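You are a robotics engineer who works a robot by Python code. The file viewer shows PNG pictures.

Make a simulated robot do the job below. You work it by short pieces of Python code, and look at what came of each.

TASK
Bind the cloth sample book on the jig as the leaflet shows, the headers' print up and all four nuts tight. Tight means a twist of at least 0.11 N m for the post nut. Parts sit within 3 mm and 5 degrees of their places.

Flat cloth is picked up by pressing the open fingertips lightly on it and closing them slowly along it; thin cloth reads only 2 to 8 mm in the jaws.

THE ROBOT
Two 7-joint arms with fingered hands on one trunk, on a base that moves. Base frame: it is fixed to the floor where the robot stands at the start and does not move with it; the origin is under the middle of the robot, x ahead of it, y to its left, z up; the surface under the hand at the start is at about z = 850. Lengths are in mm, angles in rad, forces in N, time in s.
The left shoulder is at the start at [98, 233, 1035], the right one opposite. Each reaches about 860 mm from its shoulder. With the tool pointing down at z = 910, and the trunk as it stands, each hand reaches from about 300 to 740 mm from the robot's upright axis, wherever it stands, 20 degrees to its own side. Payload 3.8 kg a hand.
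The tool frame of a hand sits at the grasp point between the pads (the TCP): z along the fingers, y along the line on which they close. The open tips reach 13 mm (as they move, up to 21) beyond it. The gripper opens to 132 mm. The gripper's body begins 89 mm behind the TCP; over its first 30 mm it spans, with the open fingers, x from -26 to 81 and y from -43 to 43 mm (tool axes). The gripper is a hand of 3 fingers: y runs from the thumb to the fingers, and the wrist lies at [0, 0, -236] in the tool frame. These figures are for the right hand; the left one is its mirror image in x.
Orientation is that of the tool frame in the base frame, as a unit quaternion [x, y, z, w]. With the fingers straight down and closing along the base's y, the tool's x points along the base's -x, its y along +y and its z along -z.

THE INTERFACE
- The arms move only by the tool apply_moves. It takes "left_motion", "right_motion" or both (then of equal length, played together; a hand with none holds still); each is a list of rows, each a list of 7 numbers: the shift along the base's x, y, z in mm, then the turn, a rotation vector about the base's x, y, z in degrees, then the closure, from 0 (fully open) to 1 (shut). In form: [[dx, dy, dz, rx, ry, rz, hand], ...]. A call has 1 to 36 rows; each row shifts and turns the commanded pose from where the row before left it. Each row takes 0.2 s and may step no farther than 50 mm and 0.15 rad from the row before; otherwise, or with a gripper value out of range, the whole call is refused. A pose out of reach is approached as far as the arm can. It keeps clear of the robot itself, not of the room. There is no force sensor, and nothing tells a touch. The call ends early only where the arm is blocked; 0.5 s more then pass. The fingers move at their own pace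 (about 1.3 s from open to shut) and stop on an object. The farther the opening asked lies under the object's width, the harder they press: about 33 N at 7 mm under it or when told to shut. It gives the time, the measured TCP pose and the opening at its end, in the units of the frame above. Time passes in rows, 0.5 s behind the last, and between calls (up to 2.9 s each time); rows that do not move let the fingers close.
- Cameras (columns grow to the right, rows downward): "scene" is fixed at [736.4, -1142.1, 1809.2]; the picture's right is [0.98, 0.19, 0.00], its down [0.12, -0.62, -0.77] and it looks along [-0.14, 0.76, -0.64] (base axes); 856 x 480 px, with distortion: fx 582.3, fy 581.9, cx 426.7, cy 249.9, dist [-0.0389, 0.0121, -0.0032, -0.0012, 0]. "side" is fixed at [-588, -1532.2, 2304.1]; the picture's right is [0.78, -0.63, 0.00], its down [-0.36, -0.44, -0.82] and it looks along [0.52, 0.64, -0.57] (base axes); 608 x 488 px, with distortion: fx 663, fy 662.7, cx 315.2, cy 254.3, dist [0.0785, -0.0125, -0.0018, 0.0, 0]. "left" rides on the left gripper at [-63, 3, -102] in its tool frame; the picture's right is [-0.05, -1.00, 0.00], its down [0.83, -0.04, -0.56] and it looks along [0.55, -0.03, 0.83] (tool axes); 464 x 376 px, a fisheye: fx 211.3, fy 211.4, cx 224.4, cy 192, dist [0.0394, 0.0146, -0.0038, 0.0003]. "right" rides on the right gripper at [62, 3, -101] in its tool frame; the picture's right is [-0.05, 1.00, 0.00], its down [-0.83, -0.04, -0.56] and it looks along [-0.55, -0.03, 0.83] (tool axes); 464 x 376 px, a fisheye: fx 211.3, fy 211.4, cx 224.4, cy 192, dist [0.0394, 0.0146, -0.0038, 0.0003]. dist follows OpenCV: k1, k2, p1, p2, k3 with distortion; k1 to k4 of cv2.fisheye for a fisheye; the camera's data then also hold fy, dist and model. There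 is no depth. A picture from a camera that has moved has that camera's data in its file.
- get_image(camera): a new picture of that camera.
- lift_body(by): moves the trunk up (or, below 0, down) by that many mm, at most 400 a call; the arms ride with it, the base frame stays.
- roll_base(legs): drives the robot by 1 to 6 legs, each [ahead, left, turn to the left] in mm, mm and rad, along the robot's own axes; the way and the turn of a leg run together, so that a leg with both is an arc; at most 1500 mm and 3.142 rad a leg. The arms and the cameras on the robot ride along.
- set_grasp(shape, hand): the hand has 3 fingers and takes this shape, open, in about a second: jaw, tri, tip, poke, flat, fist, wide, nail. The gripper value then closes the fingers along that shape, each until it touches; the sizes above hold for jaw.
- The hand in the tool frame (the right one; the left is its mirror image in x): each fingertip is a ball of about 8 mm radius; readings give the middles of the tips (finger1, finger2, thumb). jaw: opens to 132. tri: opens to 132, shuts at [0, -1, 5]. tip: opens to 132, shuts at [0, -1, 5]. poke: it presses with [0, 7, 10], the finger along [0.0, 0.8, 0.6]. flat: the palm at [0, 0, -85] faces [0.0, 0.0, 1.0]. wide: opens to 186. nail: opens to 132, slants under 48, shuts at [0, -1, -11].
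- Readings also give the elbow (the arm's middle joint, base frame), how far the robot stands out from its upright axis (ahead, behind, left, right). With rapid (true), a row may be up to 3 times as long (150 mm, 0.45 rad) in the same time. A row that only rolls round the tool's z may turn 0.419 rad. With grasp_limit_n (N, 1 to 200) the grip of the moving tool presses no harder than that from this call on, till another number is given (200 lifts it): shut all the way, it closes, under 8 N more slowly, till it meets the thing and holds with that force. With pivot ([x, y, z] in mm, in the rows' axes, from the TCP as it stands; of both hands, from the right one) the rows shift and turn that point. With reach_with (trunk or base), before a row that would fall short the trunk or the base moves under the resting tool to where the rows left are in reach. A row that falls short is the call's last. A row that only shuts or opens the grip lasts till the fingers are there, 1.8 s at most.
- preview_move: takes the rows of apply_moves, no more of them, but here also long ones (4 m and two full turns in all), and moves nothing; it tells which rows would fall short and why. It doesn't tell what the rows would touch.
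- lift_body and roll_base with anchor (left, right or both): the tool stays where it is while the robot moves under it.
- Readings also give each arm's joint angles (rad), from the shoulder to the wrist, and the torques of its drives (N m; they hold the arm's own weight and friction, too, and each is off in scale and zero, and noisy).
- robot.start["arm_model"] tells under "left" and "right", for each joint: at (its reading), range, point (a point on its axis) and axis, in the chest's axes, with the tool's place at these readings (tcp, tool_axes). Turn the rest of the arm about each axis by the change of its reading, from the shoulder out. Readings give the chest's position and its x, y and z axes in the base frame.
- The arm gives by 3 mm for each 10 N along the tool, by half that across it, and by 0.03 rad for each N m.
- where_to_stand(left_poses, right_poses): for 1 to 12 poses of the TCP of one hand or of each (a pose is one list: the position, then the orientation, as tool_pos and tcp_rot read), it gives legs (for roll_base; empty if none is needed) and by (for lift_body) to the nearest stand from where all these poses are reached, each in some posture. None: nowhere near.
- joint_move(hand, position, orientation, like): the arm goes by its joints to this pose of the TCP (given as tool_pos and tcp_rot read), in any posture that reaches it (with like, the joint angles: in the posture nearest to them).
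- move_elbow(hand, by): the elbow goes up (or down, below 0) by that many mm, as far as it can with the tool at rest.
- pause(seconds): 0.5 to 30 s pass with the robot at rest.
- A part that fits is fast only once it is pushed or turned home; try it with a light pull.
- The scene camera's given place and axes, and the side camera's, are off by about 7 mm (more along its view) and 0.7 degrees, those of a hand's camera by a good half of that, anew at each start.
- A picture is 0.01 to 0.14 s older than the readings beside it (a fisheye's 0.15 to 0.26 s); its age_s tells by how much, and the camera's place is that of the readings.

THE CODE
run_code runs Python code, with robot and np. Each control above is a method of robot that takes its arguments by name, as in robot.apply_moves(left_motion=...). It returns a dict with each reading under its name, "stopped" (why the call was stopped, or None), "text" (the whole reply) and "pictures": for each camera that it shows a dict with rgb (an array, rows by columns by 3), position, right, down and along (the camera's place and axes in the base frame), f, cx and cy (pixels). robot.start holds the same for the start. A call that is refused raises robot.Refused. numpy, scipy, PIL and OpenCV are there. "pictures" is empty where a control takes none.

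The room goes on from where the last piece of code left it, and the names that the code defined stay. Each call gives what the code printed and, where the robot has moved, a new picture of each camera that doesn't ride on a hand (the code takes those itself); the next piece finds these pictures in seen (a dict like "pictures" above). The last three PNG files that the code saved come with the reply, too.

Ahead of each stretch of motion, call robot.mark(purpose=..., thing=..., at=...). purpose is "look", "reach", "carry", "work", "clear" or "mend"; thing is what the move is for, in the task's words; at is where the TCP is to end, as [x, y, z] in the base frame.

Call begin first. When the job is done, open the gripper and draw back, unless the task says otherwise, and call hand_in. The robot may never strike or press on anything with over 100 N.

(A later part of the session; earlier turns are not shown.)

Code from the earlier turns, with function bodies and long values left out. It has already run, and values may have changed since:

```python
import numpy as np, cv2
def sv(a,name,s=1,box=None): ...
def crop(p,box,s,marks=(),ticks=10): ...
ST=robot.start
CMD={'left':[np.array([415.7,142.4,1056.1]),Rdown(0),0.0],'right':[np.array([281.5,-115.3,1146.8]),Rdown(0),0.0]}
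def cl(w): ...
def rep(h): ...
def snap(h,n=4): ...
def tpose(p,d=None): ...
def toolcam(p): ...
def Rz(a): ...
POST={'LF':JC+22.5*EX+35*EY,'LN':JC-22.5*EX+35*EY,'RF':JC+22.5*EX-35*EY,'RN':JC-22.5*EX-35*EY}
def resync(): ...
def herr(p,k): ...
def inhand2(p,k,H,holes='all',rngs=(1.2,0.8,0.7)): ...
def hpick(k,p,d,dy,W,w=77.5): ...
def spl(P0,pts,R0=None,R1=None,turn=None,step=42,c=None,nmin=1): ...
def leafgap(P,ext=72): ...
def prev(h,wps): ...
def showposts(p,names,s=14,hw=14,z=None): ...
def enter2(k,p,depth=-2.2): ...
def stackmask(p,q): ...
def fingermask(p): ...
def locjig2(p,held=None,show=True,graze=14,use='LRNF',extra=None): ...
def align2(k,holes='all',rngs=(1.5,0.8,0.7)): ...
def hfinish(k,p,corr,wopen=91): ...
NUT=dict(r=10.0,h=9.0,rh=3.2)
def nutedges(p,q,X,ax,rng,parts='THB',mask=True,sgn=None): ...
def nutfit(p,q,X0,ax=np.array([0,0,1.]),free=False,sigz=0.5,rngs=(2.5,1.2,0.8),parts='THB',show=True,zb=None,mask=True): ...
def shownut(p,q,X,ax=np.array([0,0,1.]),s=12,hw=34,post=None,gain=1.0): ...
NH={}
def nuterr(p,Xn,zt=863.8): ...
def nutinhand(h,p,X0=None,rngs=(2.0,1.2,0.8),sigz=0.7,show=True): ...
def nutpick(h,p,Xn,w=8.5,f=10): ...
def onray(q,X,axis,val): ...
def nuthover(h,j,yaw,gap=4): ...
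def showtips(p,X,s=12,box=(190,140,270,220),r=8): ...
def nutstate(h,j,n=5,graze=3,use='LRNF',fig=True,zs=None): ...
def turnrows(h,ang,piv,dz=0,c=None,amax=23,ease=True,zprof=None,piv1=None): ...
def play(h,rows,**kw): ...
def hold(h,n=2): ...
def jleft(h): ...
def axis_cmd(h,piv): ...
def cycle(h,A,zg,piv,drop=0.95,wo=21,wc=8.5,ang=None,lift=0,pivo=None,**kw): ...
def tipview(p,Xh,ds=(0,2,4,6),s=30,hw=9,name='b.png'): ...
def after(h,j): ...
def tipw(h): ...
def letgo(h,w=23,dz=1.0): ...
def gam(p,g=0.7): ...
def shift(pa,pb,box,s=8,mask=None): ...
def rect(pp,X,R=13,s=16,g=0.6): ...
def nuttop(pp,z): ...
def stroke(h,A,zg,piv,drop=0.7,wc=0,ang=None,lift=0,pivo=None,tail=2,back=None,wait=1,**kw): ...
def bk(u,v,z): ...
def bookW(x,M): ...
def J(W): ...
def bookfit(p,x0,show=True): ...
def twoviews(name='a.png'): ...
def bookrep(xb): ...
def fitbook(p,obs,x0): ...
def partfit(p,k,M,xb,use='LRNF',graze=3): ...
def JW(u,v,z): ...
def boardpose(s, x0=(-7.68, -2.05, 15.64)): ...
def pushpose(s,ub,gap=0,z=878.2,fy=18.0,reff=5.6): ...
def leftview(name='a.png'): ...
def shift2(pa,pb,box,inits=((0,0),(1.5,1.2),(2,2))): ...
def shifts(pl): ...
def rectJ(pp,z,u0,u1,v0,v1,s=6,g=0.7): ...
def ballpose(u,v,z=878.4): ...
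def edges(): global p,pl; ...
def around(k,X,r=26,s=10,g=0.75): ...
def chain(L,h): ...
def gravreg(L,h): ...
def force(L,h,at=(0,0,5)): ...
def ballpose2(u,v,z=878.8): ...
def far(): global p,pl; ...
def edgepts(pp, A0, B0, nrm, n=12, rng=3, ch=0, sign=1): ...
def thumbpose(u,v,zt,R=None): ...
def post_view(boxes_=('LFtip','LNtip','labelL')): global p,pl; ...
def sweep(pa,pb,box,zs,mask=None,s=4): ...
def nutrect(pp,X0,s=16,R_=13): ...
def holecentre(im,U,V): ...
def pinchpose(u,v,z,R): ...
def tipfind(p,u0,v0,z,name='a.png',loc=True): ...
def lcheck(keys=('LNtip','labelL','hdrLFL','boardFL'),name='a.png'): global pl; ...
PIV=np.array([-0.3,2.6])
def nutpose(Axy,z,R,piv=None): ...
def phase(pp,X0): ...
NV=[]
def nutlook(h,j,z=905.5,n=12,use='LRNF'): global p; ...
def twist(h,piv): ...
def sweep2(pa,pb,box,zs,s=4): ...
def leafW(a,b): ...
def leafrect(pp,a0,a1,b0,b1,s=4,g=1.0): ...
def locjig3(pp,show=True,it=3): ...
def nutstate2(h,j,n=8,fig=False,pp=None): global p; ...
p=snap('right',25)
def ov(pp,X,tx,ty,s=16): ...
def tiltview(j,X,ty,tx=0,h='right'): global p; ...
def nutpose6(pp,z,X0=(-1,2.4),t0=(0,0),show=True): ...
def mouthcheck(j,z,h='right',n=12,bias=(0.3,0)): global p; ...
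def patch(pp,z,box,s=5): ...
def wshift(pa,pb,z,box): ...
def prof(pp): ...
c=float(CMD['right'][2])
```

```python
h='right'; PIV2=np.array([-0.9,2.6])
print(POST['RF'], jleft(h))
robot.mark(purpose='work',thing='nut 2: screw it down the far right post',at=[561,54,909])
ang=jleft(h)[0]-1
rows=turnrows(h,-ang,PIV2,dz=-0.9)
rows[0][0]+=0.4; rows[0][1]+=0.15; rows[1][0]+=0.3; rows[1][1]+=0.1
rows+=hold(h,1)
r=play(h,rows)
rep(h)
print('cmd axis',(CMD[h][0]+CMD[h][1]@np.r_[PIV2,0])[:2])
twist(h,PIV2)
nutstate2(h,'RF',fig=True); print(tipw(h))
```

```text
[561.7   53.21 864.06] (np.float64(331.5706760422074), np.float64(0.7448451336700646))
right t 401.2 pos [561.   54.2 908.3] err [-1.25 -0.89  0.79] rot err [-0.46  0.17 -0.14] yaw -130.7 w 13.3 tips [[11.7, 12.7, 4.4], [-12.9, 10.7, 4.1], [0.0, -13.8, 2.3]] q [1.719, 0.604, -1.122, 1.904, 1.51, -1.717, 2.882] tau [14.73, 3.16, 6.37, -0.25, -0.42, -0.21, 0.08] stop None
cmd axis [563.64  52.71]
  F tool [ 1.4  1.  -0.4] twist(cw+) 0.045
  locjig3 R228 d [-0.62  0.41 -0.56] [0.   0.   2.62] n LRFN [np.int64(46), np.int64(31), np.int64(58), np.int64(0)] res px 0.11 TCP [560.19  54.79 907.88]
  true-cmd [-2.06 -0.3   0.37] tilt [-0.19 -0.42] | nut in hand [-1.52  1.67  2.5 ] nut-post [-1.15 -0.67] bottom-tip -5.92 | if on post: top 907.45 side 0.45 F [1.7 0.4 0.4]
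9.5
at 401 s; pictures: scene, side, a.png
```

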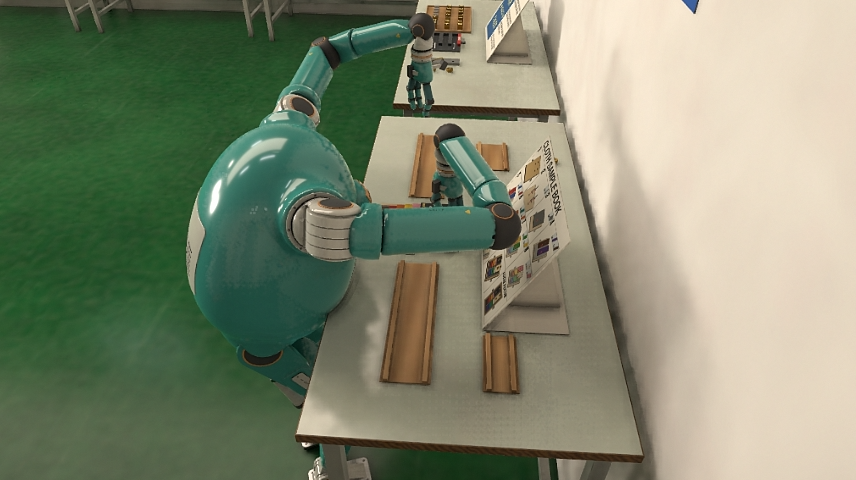

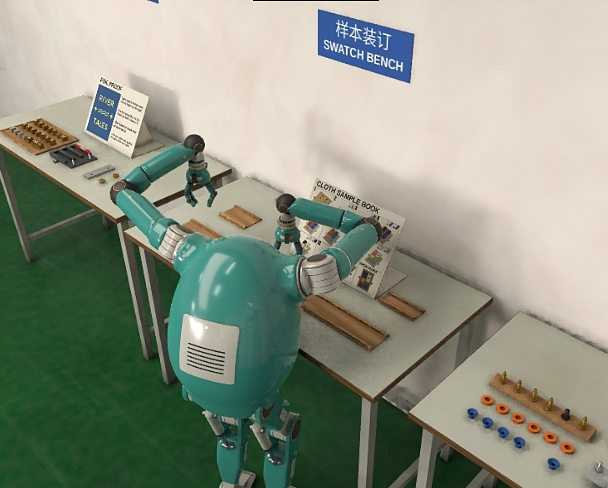

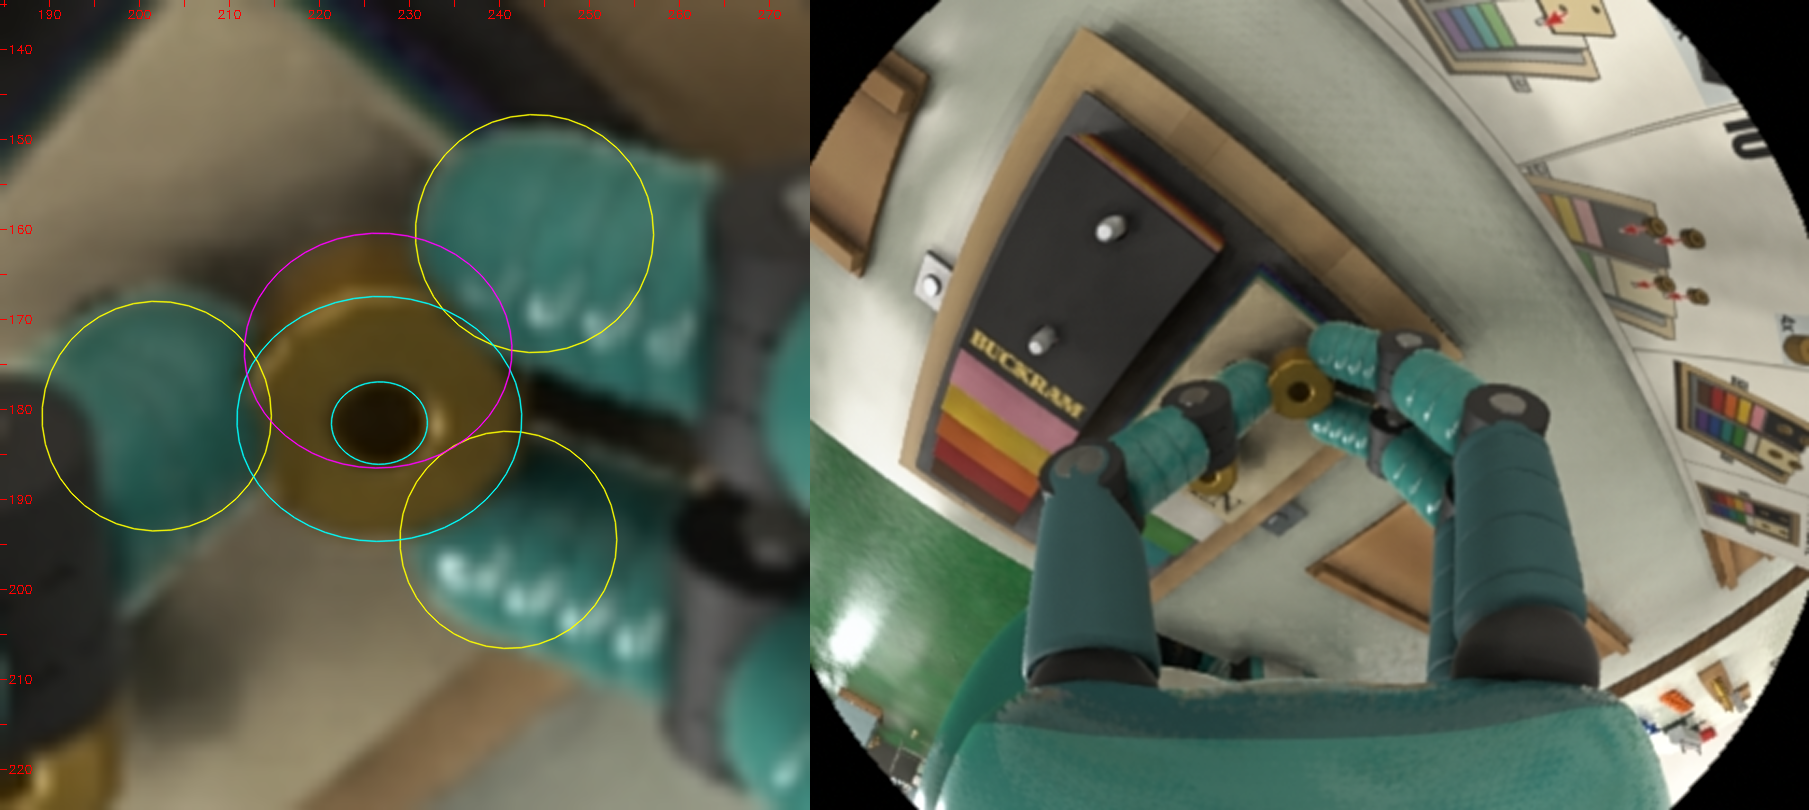

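```python
letgo(h,23,0.5)
nutlook(h,'RF',z=907.2)
nutstate2(h,'RF',pp=p)
```

```text
  opened: t 402.8 tips w 23.2 [[11.7, 19.4, 5.7], [-11.6, 18.6, 5.2], [0.7, -20.2, 4.3]]
  locjig2 R229 d [0.85 0.22 0.67] [-0.02  0.16  0.1 ] true-cmd [-0.04  1.05  0.57]
true TCP z 908.58 tilt [-0.38 -0.45] post in hand [-2.55  1.51] F [ 0.1  0.3 -0.5] tau7 res -0.0 tipw 23.2
R229 hole [0.19 0.21] B/R 0.32 tip edge 2.10 depth 7.03 | n 77 phase 12.5 amp 0.13 yaw -130.6 world phase 1.9
  locjig3 R229 d [-0.74 -0.12  0.93] [-0.    0.01 -0.13] n LRFN [np.int64(46), np.int64(32), np.int64(55), np.int64(0)] res px 0.13 TCP [560.62  55.79 908.85]
  true-cmd [-1.63  0.7   0.84] tilt [-0.24 -0.43] | nut in hand [-3.11  1.88  2.51] nut-post [-1.7  -1.03] bottom-tip -4.94 | if on post: top 909.43 side 0.57 F [ 0.1  0.3 -0.5]
at 403 s; pictures: scene, side, a.png, b.png
```

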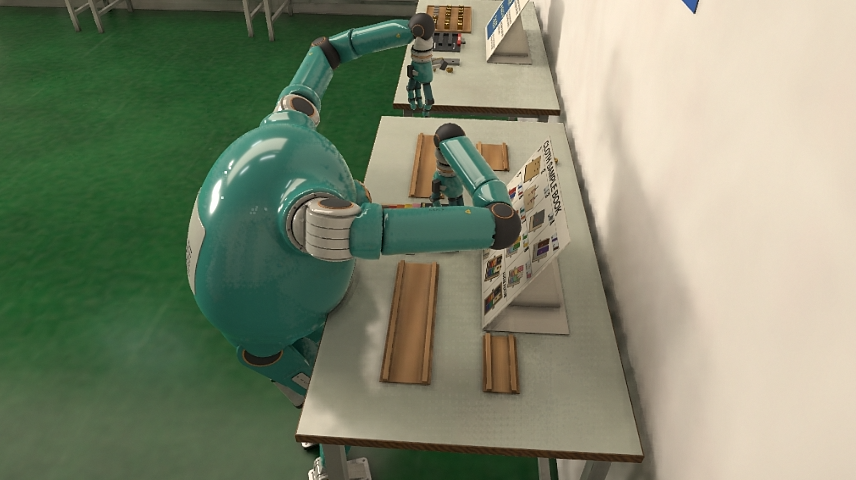

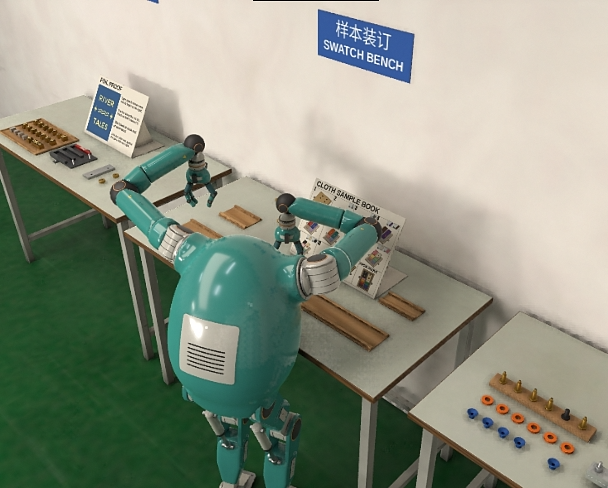

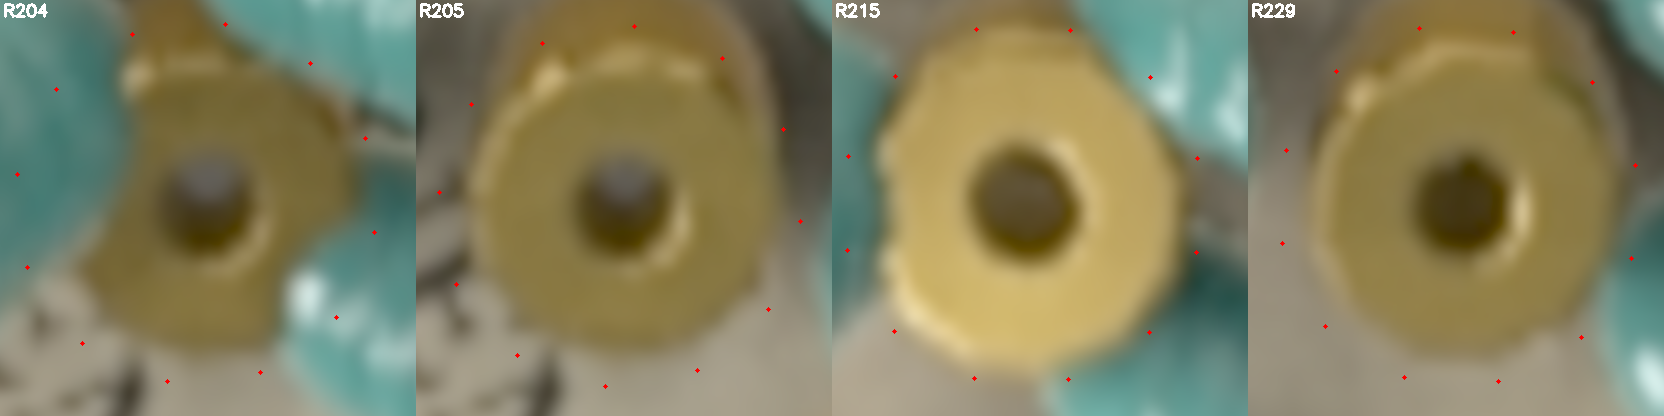

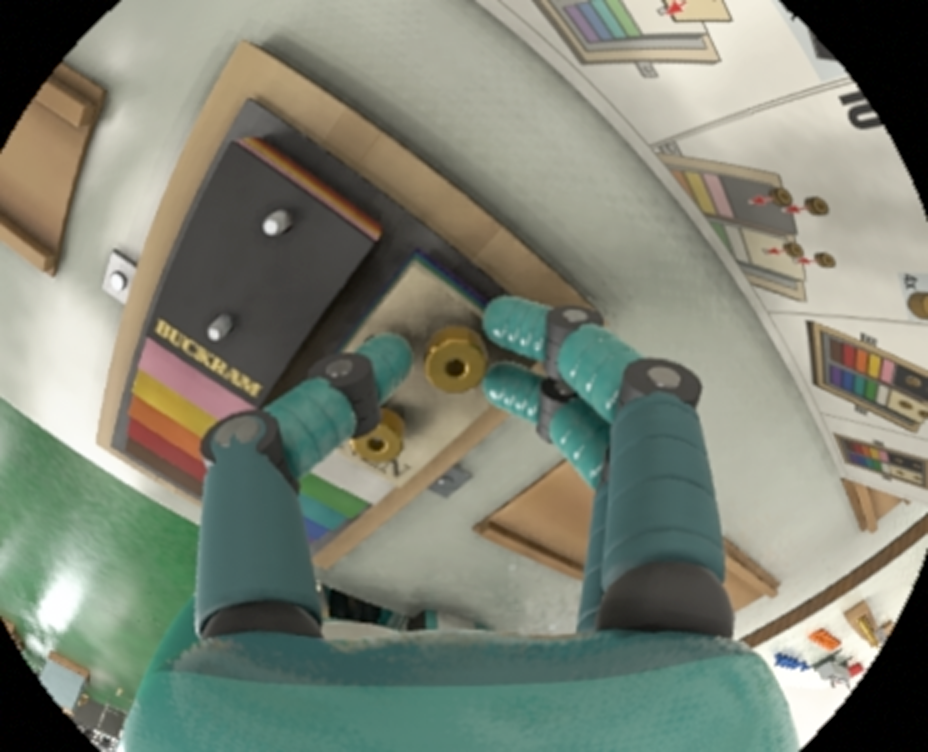

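```python
q=toolcam(p)
def ray(q,uv):
    K=np.array([[q['f'],0,q['cx']],[0,q.get('fy',q['f']),q['cy']],[0,0,1.]])
    n=cv2.fisheye.undistortPoints(np.array([[uv]],float),K,np.array(q['dist'],float)[:4])[0,0]
    return np.array(q['right'])*n[0]+np.array(q['down'])*n[1]+np.array(q['along'])
o=np.array(q['position'])
for nm,uv,x in(('thumb hub',(173,185),9),('f1 hub',(287,158),21),('f2 hub',(279,193),-3)):
    d=ray(q,uv); t=(x-o[0])/d[0]; print(nm,(o+d*t).round(1))
im=crop(p,(140,130,320,240),6) if False else None
a=showtips(p,np.array([-2,2,2.5]),6,box=(140,130,320,240)); sv(a,'a.png')
```

```text
thumb hub [  9.  -27.  -16.1]
f1 hub [ 21.   33.8 -13.8]
f2 hub [ -3.   32.3 -10.4]
at 403 s; pictures: a.png
```

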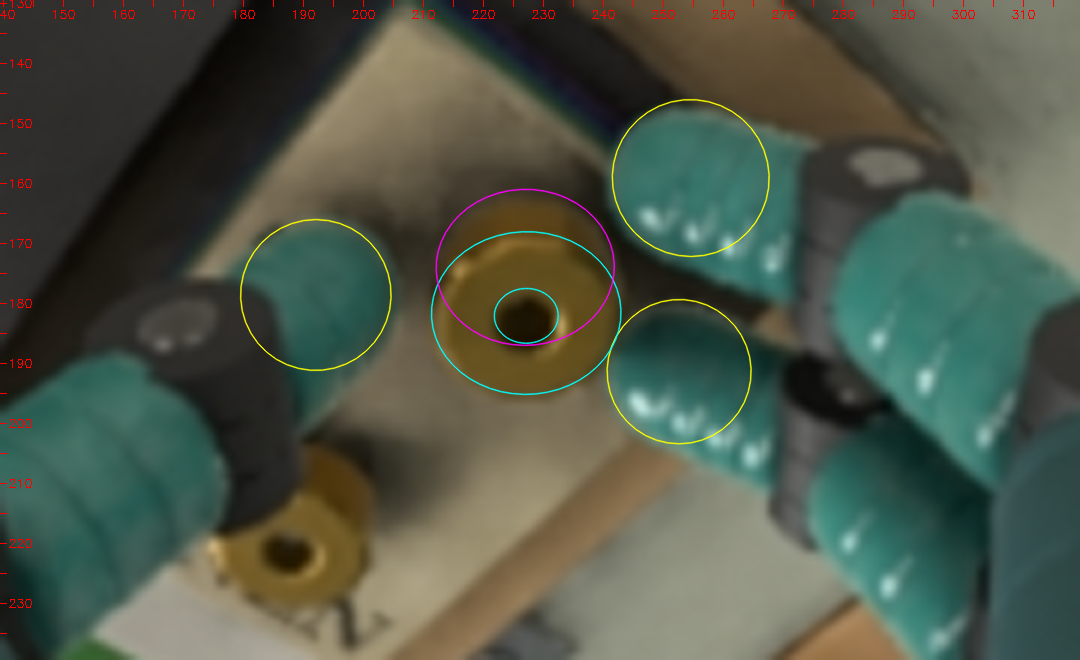

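```python
def strokerows(h,A,zg,piv,drop=0.7,wc=8.5,ang=None,lift=4,pivo=(0,1.5),tail=1,back=None,wait=1,amax=23):
    P,R,c=CMD[h]; ccw=jleft(h)[1]-1 if back is None else back; ang=ccw if ang is None else ang
    rows=[]; n=int(np.ceil(ccw/23+1-1e-6)); w=np.ones(n); w[0]=w[-1]=0.5; s=np.cumsum(w)/w.sum(); Pp=P; sp=0
    off0=P[:2]-(np.array(A[:2])-(R@np.r_[piv[:2],0])[:2])
    for i,t in enumerate(s):
        b=min(1,(i+1)/4,(n-1-i)/4); pv_=np.array(piv[:2])*(1-b)+np.array(pivo[:2])*b
        Ri=Rz(ccw*t)@R; Pi=np.r_[np.array(A[:2])-(Ri@np.r_[pv_,0])[:2]+off0*(1-t),P[2]+(zg-P[2])*t+lift*b]
        rows.append([float(x) for x in np.r_[Pi-Pp,0,0,ccw*(t-sp),c]]); Pp=Pi; sp=t
    rows+=[[0,0,0,0,0,0,float(cl(wc))]]*(1+wait)
    save=CMD[h]; CMD[h]=[Pp,Ri,cl(wc)]
    if ang: rows+=turnrows(h,-ang,piv,dz=-drop,amax=amax); rows+=hold(h,tail)
    CMD[h]=save
    return rows
def stroke2(h,*a,glim=None,**k):
    rows=strokerows(h,*a,**k); mx=max(np.linalg.norm(r_[:3]) for r_ in rows); assert len(rows)<=36,len(rows)
    print('rows',len(rows),'max shift %.2f'%mx)
    return play(h,rows,**({} if glim is None else dict(grasp_limit_n=glim)))
ARF=np.array([563.9,52.8])
r=stroke2(h,ARF,907.6,PIV2,drop=0.7)
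rep(h); twist(h,PIV2); nutstate2(h,'RF',fig=True); print(tipw(h))
```

```text
rows 35 max shift 1.43
right t 411.2 pos [561.2  55.3 907.4] err [-1.31  0.13  0.5 ] rot err [-0.5   0.27 -0.04] yaw -130.6 w 12.1 tips [[12.0, 11.9, 4.7], [-11.9, 13.8, 4.1], [0.3, -13.0, 3.9]] q [1.709, 0.595, -1.107, 1.897, 1.501, -1.735, 2.876] tau [16.38, 3.47, 6.89, 0.56, -0.09, -0.18, 0.01] stop None
  F tool [ 0.1  0.6 -3. ] twist(cw+) -0.029
  locjig3 R230 d [-0.26 -0.74 -0.11] [-0.01  0.01 -0.13] n LRFN [np.int64(46), np.int64(31), np.int64(58), np.int64(0)] res px 0.13 TCP [561.19  55.67 907.55]
  true-cmd [-1.32  0.49  0.65] tilt [-0.32 -0.54] | nut in hand [-3.24  2.67  2.5 ] nut-post [-0.62 -1.76] bottom-tip -6.22 | if on post: top 907.85 side 0.70 F [ 0.5 -0.3  3. ]
9.9
at 411 s; pictures: scene, side, a.png
```

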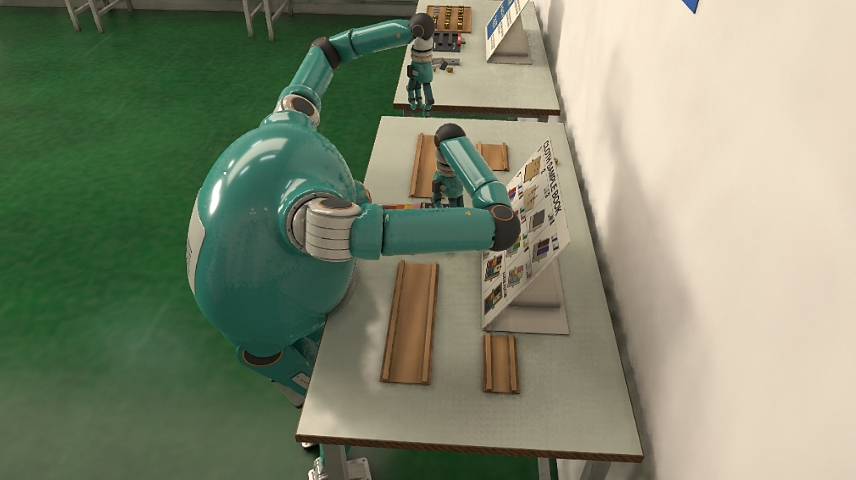

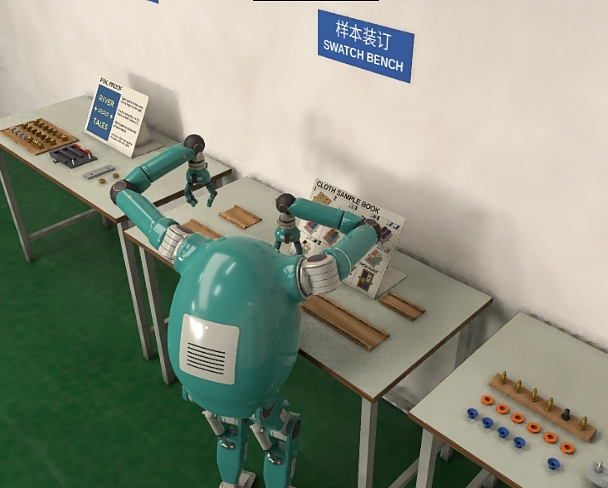

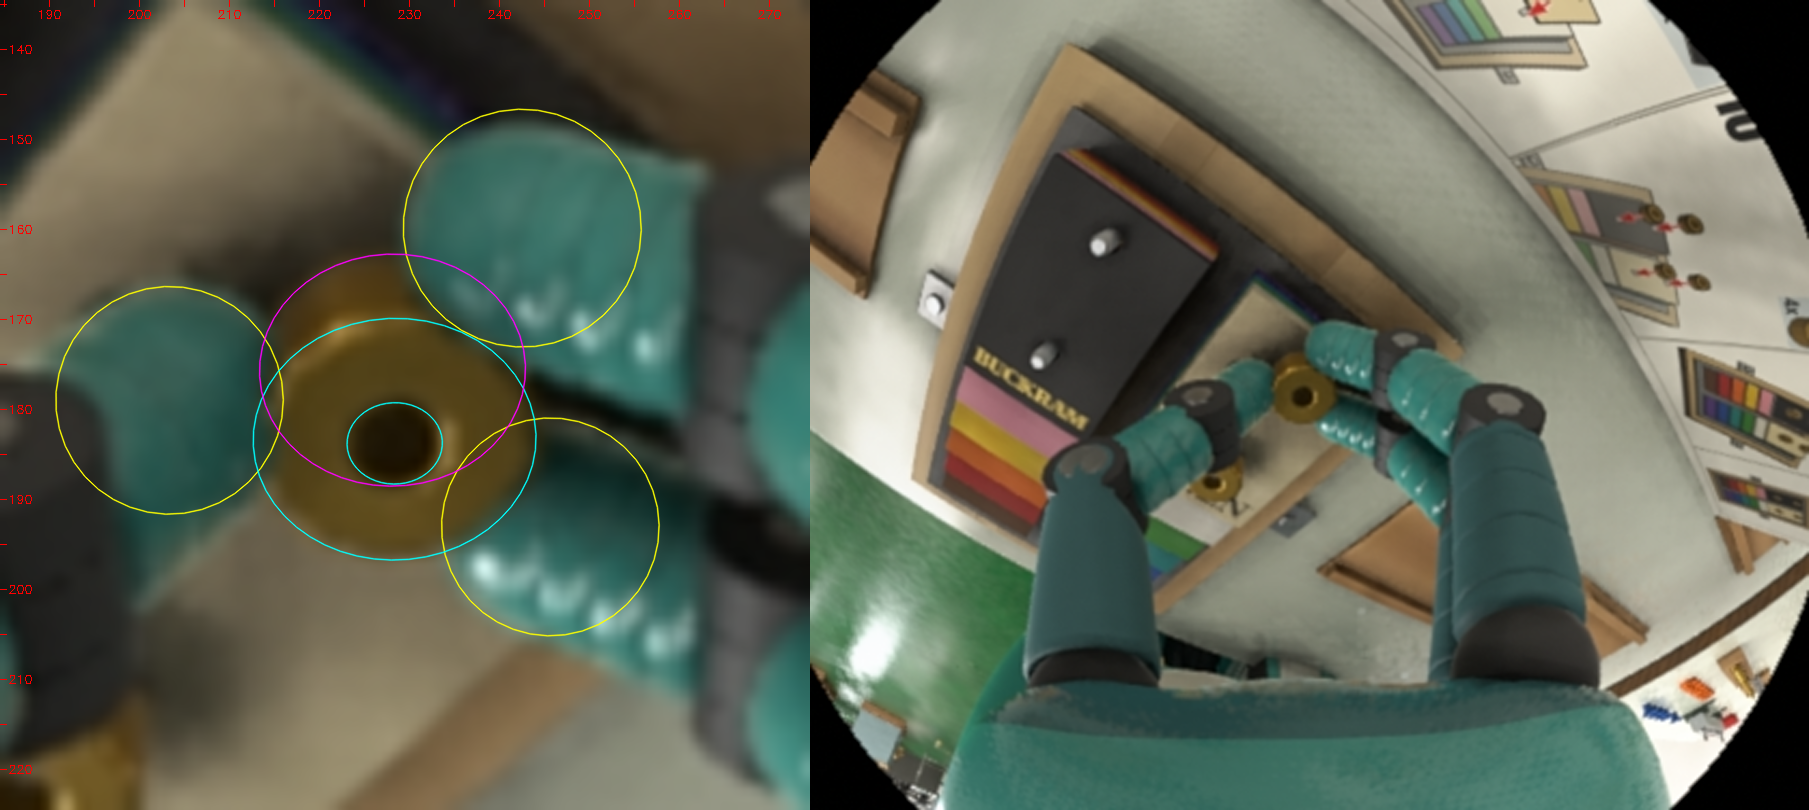

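```python
def nutlook3(h,j,z=906,n=12):
    global p
    p=snap(h,n); locjig3(p,show=False); P,R=tpose(p)
    print('true TCP',P,'true-cmd',P-CMD[h][0],'post in hand',(R.T@(np.r_[POST[j][:2],P[2]]-P))[:2],'F',force(ST,h)[0],'tau7 res',force(ST,h)[1][6],'tipw',tipw(h))
    NV.append(phase(p,np.r_[POST[j][:2],z])); sv(np.hstack(NV[-4:]),'a.png',1); sv(gam(p,0.8)['rgb'],'b.png',2)
letgo(h,23,0.5)
nutlook3(h,'RF',z=907)
nutstate2(h,'RF',pp=p)
```

```text
opened: t 413.2 tips w 23.4 [[12.0, 19.7, 4.8], [-12.4, 18.8, 4.9], [0.3, -20.1, 4.5]]
true TCP [561.29  55.55 909.65] true-cmd [-1.22  0.38  2.25] post in hand [-1.5   1.84] F [-0. -0.  0.] tau7 res -0.0 tipw 23.4
R231 hole [-0.77 -0.91] B/R 0.39 tip edge 1.28 depth 5.88 | n 60 phase 26.7 amp 0.04 yaw -130.7 world phase 16.1
  locjig3 R231 d [0.06 0.79 0.02] [ 0.  -0.  -0.1] n LRFN [np.int64(46), np.int64(33), np.int64(54), np.int64(0)] res px 0.12 TCP [561.29  55.55 909.65]
  true-cmd [-1.22  0.38  2.25] tilt [-0.29 -0.52] | nut in hand [-2.38  1.28  2.51] nut-post [-1.   -0.32] bottom-tip -4.14 | if on post: top 908.65 side 0.52 F [-0. -0.  0.]
at 413 s; pictures: scene, side, a.png, b.png
```

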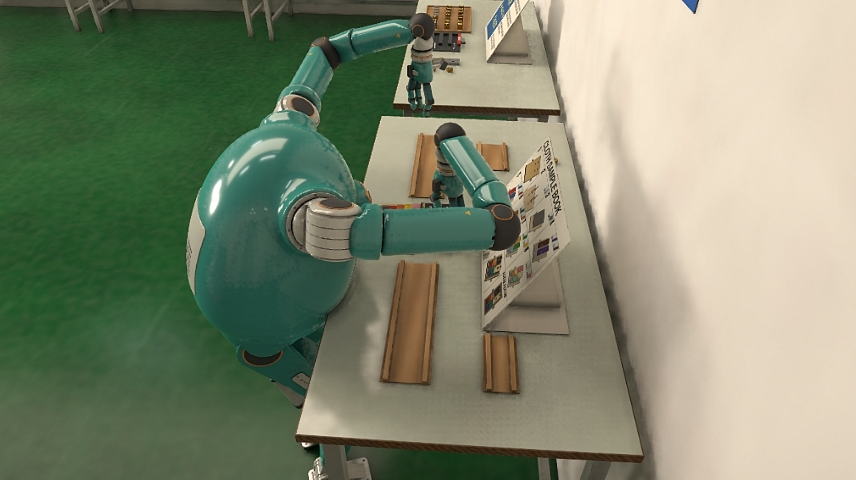

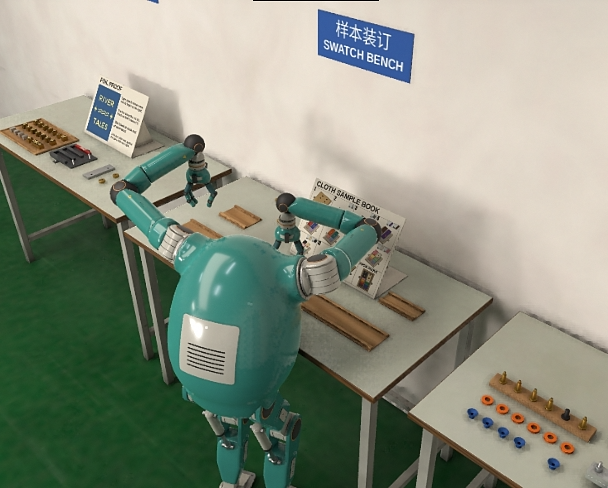

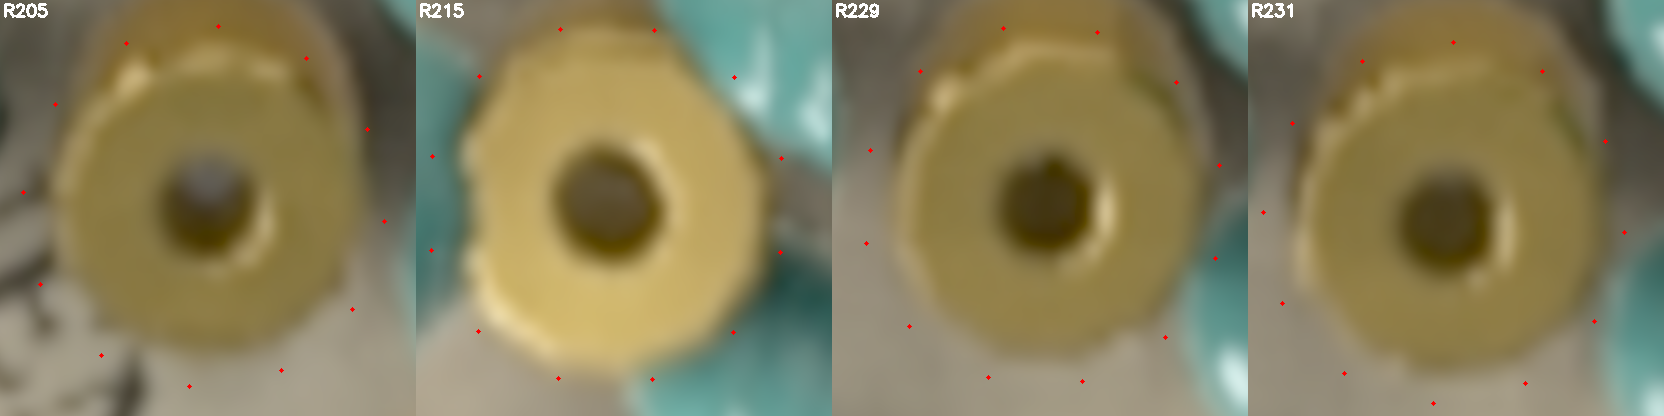

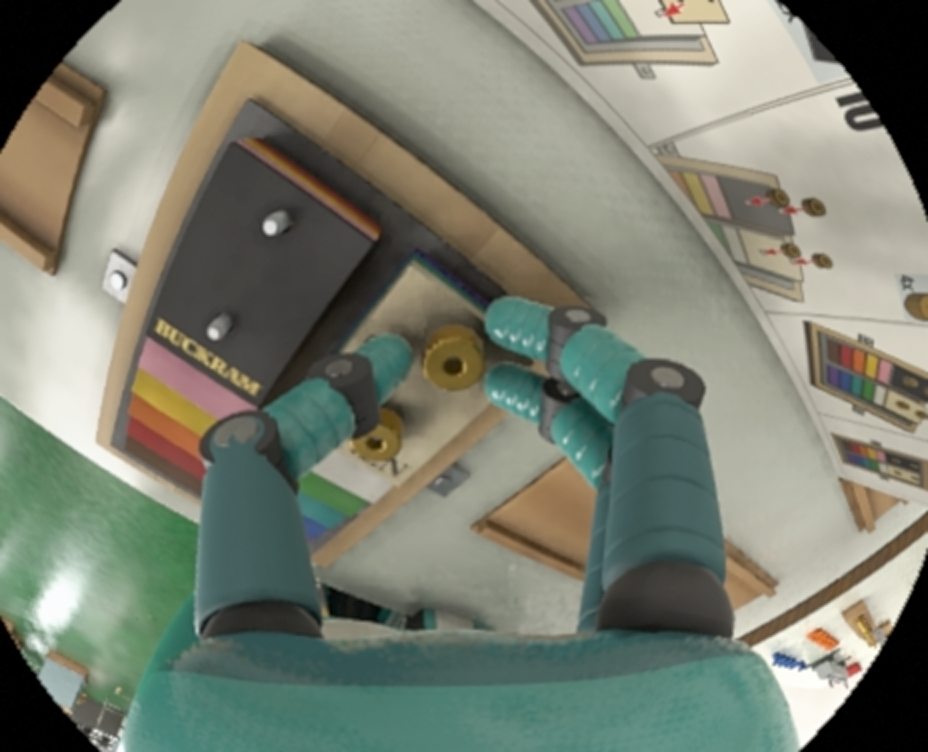

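```python
ARF=np.array([563.6,52.7])
r=stroke2(h,ARF,907.3,PIV2,drop=0.7)
rep(h); Ft,t=twist(h,PIV2); nutstate2(h,'RF'); print(tipw(h))
if np.linalg.norm(Ft[:2])<4 and tipw(h)>7:
    letgo(h,23,0.5); nutlook3(h,'RF',z=907); nutstate2(h,'RF',pp=p)
```

```text
rows 35 max shift 1.46
right t 421.5 pos [560.5  53.7 908.1] err [-1.71 -1.37  1.5 ] rot err [-0.21 -0.1  -0.4 ] yaw -131.0 w 12.1 tips [[11.5, 13.0, 4.6], [-11.7, 14.1, 4.8], [0.3, -13.0, 4.0]] q [1.693, 0.59, -1.089, 1.909, 1.484, -1.752, 2.889] tau [14.69, 3.49, 5.99, 0.23, -0.17, -0.35, 0.08] stop None
  F tool [ 0.3  1.4 -0.2] twist(cw+) 0.042
  locjig3 R232 d [-0.84 -0.01  0.97] [-0.    0.04  0.34] n LRFN [np.int64(46), np.int64(31), np.int64(58), np.int64(0)] res px 0.12 TCP [560.35  54.46 908.75]
  true-cmd [-1.86 -0.61  2.15] tilt [ 0.1  -0.23] | nut in hand [-1.72  2.59  2.51] nut-post [-0.51 -1.76] bottom-tip -5.06 | if on post: top 909.02 side 0.78 F [ 1.2 -0.7  0.2]
10.6
  opened: t 422.9 tips w 22.9 [[12.3, 19.0, 4.9], [-12.1, 19.6, 4.6], [0.2, -19.6, 3.6]]
true TCP [560.82  54.51 908.42] true-cmd [-1.39 -0.57  1.32] post in hand [-0.4   1.52] F [-0.  -0.3  0.6] tau7 res 0.01 tipw 22.9
R233 hole [-0.77 -0.39] B/R 0.51 tip edge 0.77 depth 5.15 | n 64 phase 10.6 amp 0.11 yaw -131.0 world phase 29.6
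  locjig3 R233 d [-0.39 -0.57  0.07] [-0.01  0.   -0.1 ] n LRFN [np.int64(46), np.int64(32), np.int64(55), np.int64(0)] res px 0.14 TCP [560.82  54.51 908.42]
  true-cmd [-1.39 -0.57  1.32] tilt [ 0.15 -0.3 ] | nut in hand [-1.48  0.88  2.5 ] nut-post [-1.18 -0.42] bottom-tip -5.39 | if on post: top 907.78 side 0.58 F [-0.  -0.3  0.6]
at 423 s; pictures: scene, side, a.png, b.png
```

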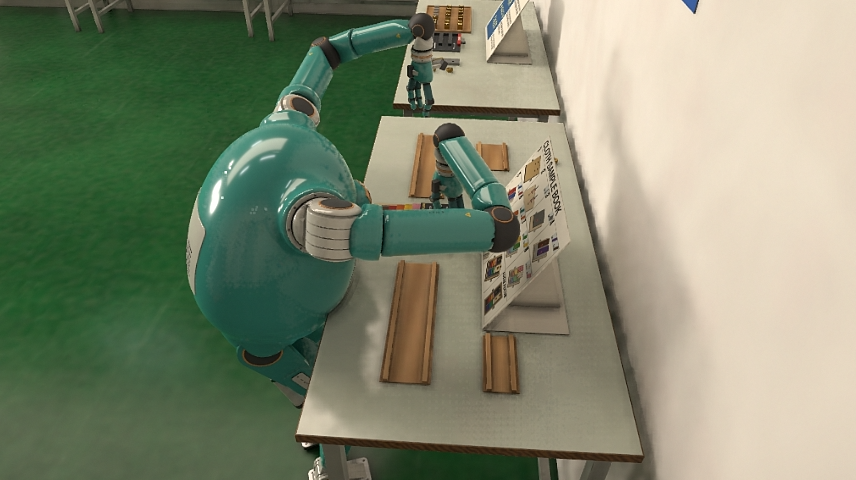

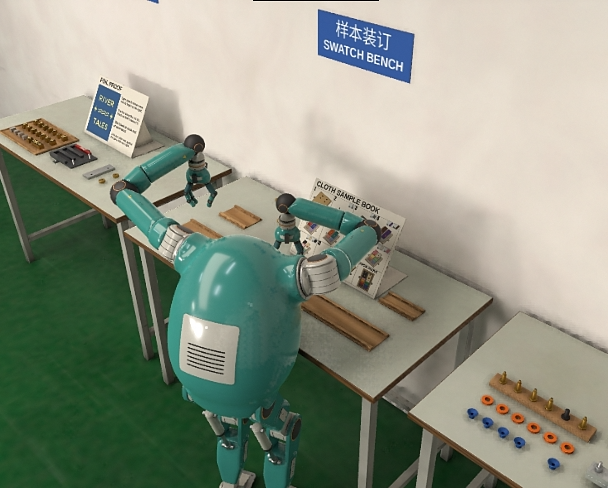

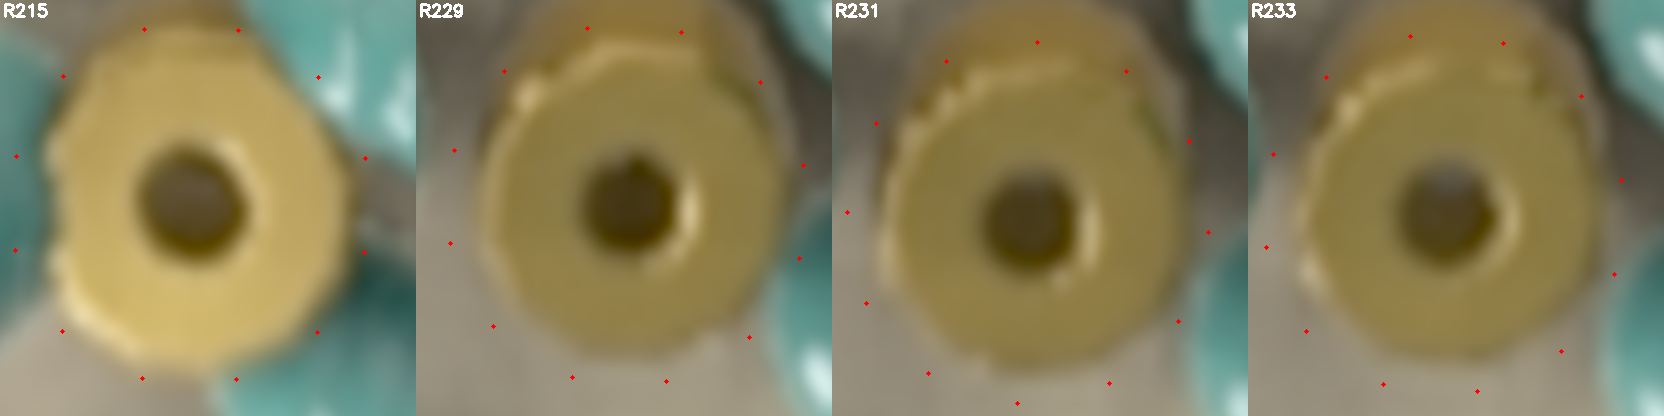

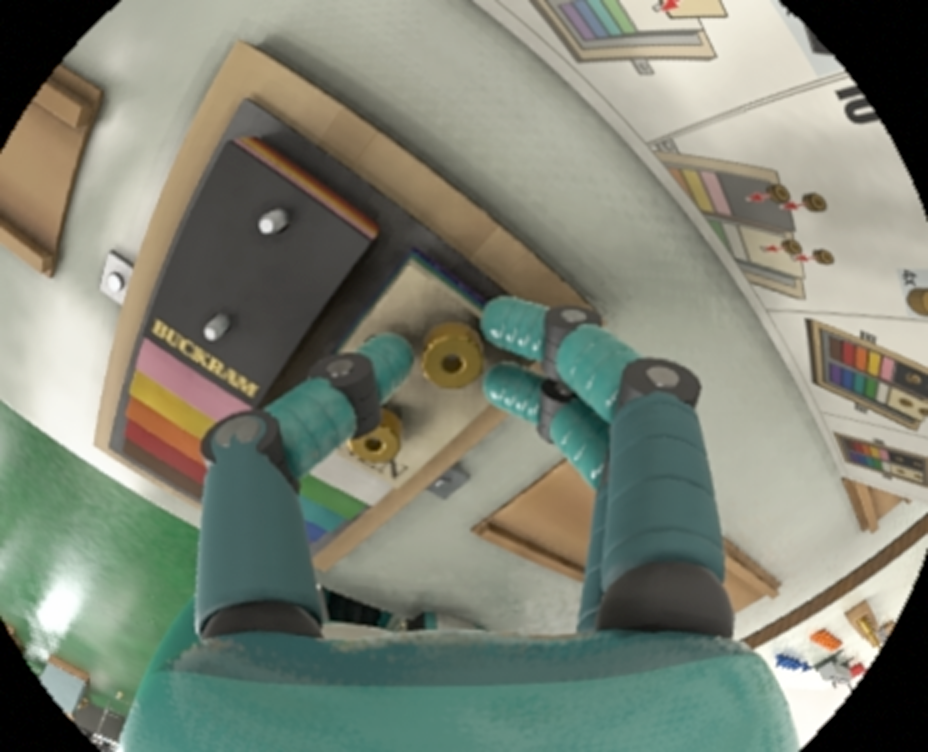

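```python
r=stroke2(h,ARF,907.0,PIV2,drop=0.7)
rep(h); Ft,t=twist(h,PIV2); nutstate2(h,'RF'); print(tipw(h))
if np.linalg.norm(Ft[:2])<4 and tipw(h)>7:
    letgo(h,23,0.5); nutlook3(h,'RF',z=906.5); nutstate2(h,'RF',pp=p)
```

```text
rows 35 max shift 1.45
right t 431.1 pos [561.1  53.4 908.4] err [-1.11 -1.67  2.1 ] rot err [-0.46  0.17 -0.25] yaw -130.8 w 10.4 tips [[12.1, 10.7, 4.7], [-12.3, 14.5, 4.8], [0.5, -13.1, 3.5]] q [1.738, 0.611, -1.14, 1.906, 1.524, -1.702, 2.885] tau [14.45, 2.92, 6.28, 0.78, 0.15, -0.41, 0.07] stop None
  F tool [-1.1  1.2 -1.3] twist(cw+) 0.028
  locjig3 R234 d [-0.58  0.51  0.79] [0.   0.01 2.44] n LRFN [np.int64(46), np.int64(32), np.int64(58), np.int64(0)] res px 0.13 TCP [560.43  54.99 908.5 ]
  true-cmd [-1.78 -0.08  2.2 ] tilt [-0.19 -0.46] | nut in hand [-2.15  2.76  2.5 ] nut-post [-0.44 -1.64] bottom-tip -5.29 | if on post: top 908.56 side 0.68 F [ 0.2 -1.6  1.3]
9.7
  opened: t 432.5 tips w 24.9 [[13.1, 19.1, 5.2], [-11.6, 20.7, 4.9], [-1.3, -21.0, 3.1]]
true TCP [560.18  54.94 908.64] true-cmd [-2.03 -0.13  1.84] post in hand [-0.31  2.28] F [-0.  -0.4  0.6] tau7 res 0.01 tipw 24.9
R235 hole [-0.78 -0.12] B/R 0.74 tip edge 0.25 depth 4.25 | n 66 phase 9.9 amp 0.09 yaw -130.8 world phase 29.1
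  locjig3 R235 d [-0.09 -0.96 -0.46] [-0.01 -0.   -0.04] n LRFN [np.int64(46), np.int64(32), np.int64(55), np.int64(0)] res px 0.12 TCP [560.18  54.94 908.64]
  true-cmd [-2.03 -0.13  1.84] tilt [-0.21 -0.42] | nut in hand [-0.55  1.65  2.5 ] nut-post [-0.65  0.22] bottom-tip -5.17 | if on post: top 906.60 side 0.62 F [-0.  -0.4  0.6]
at 433 s; pictures: scene, side, a.png, b.png
```

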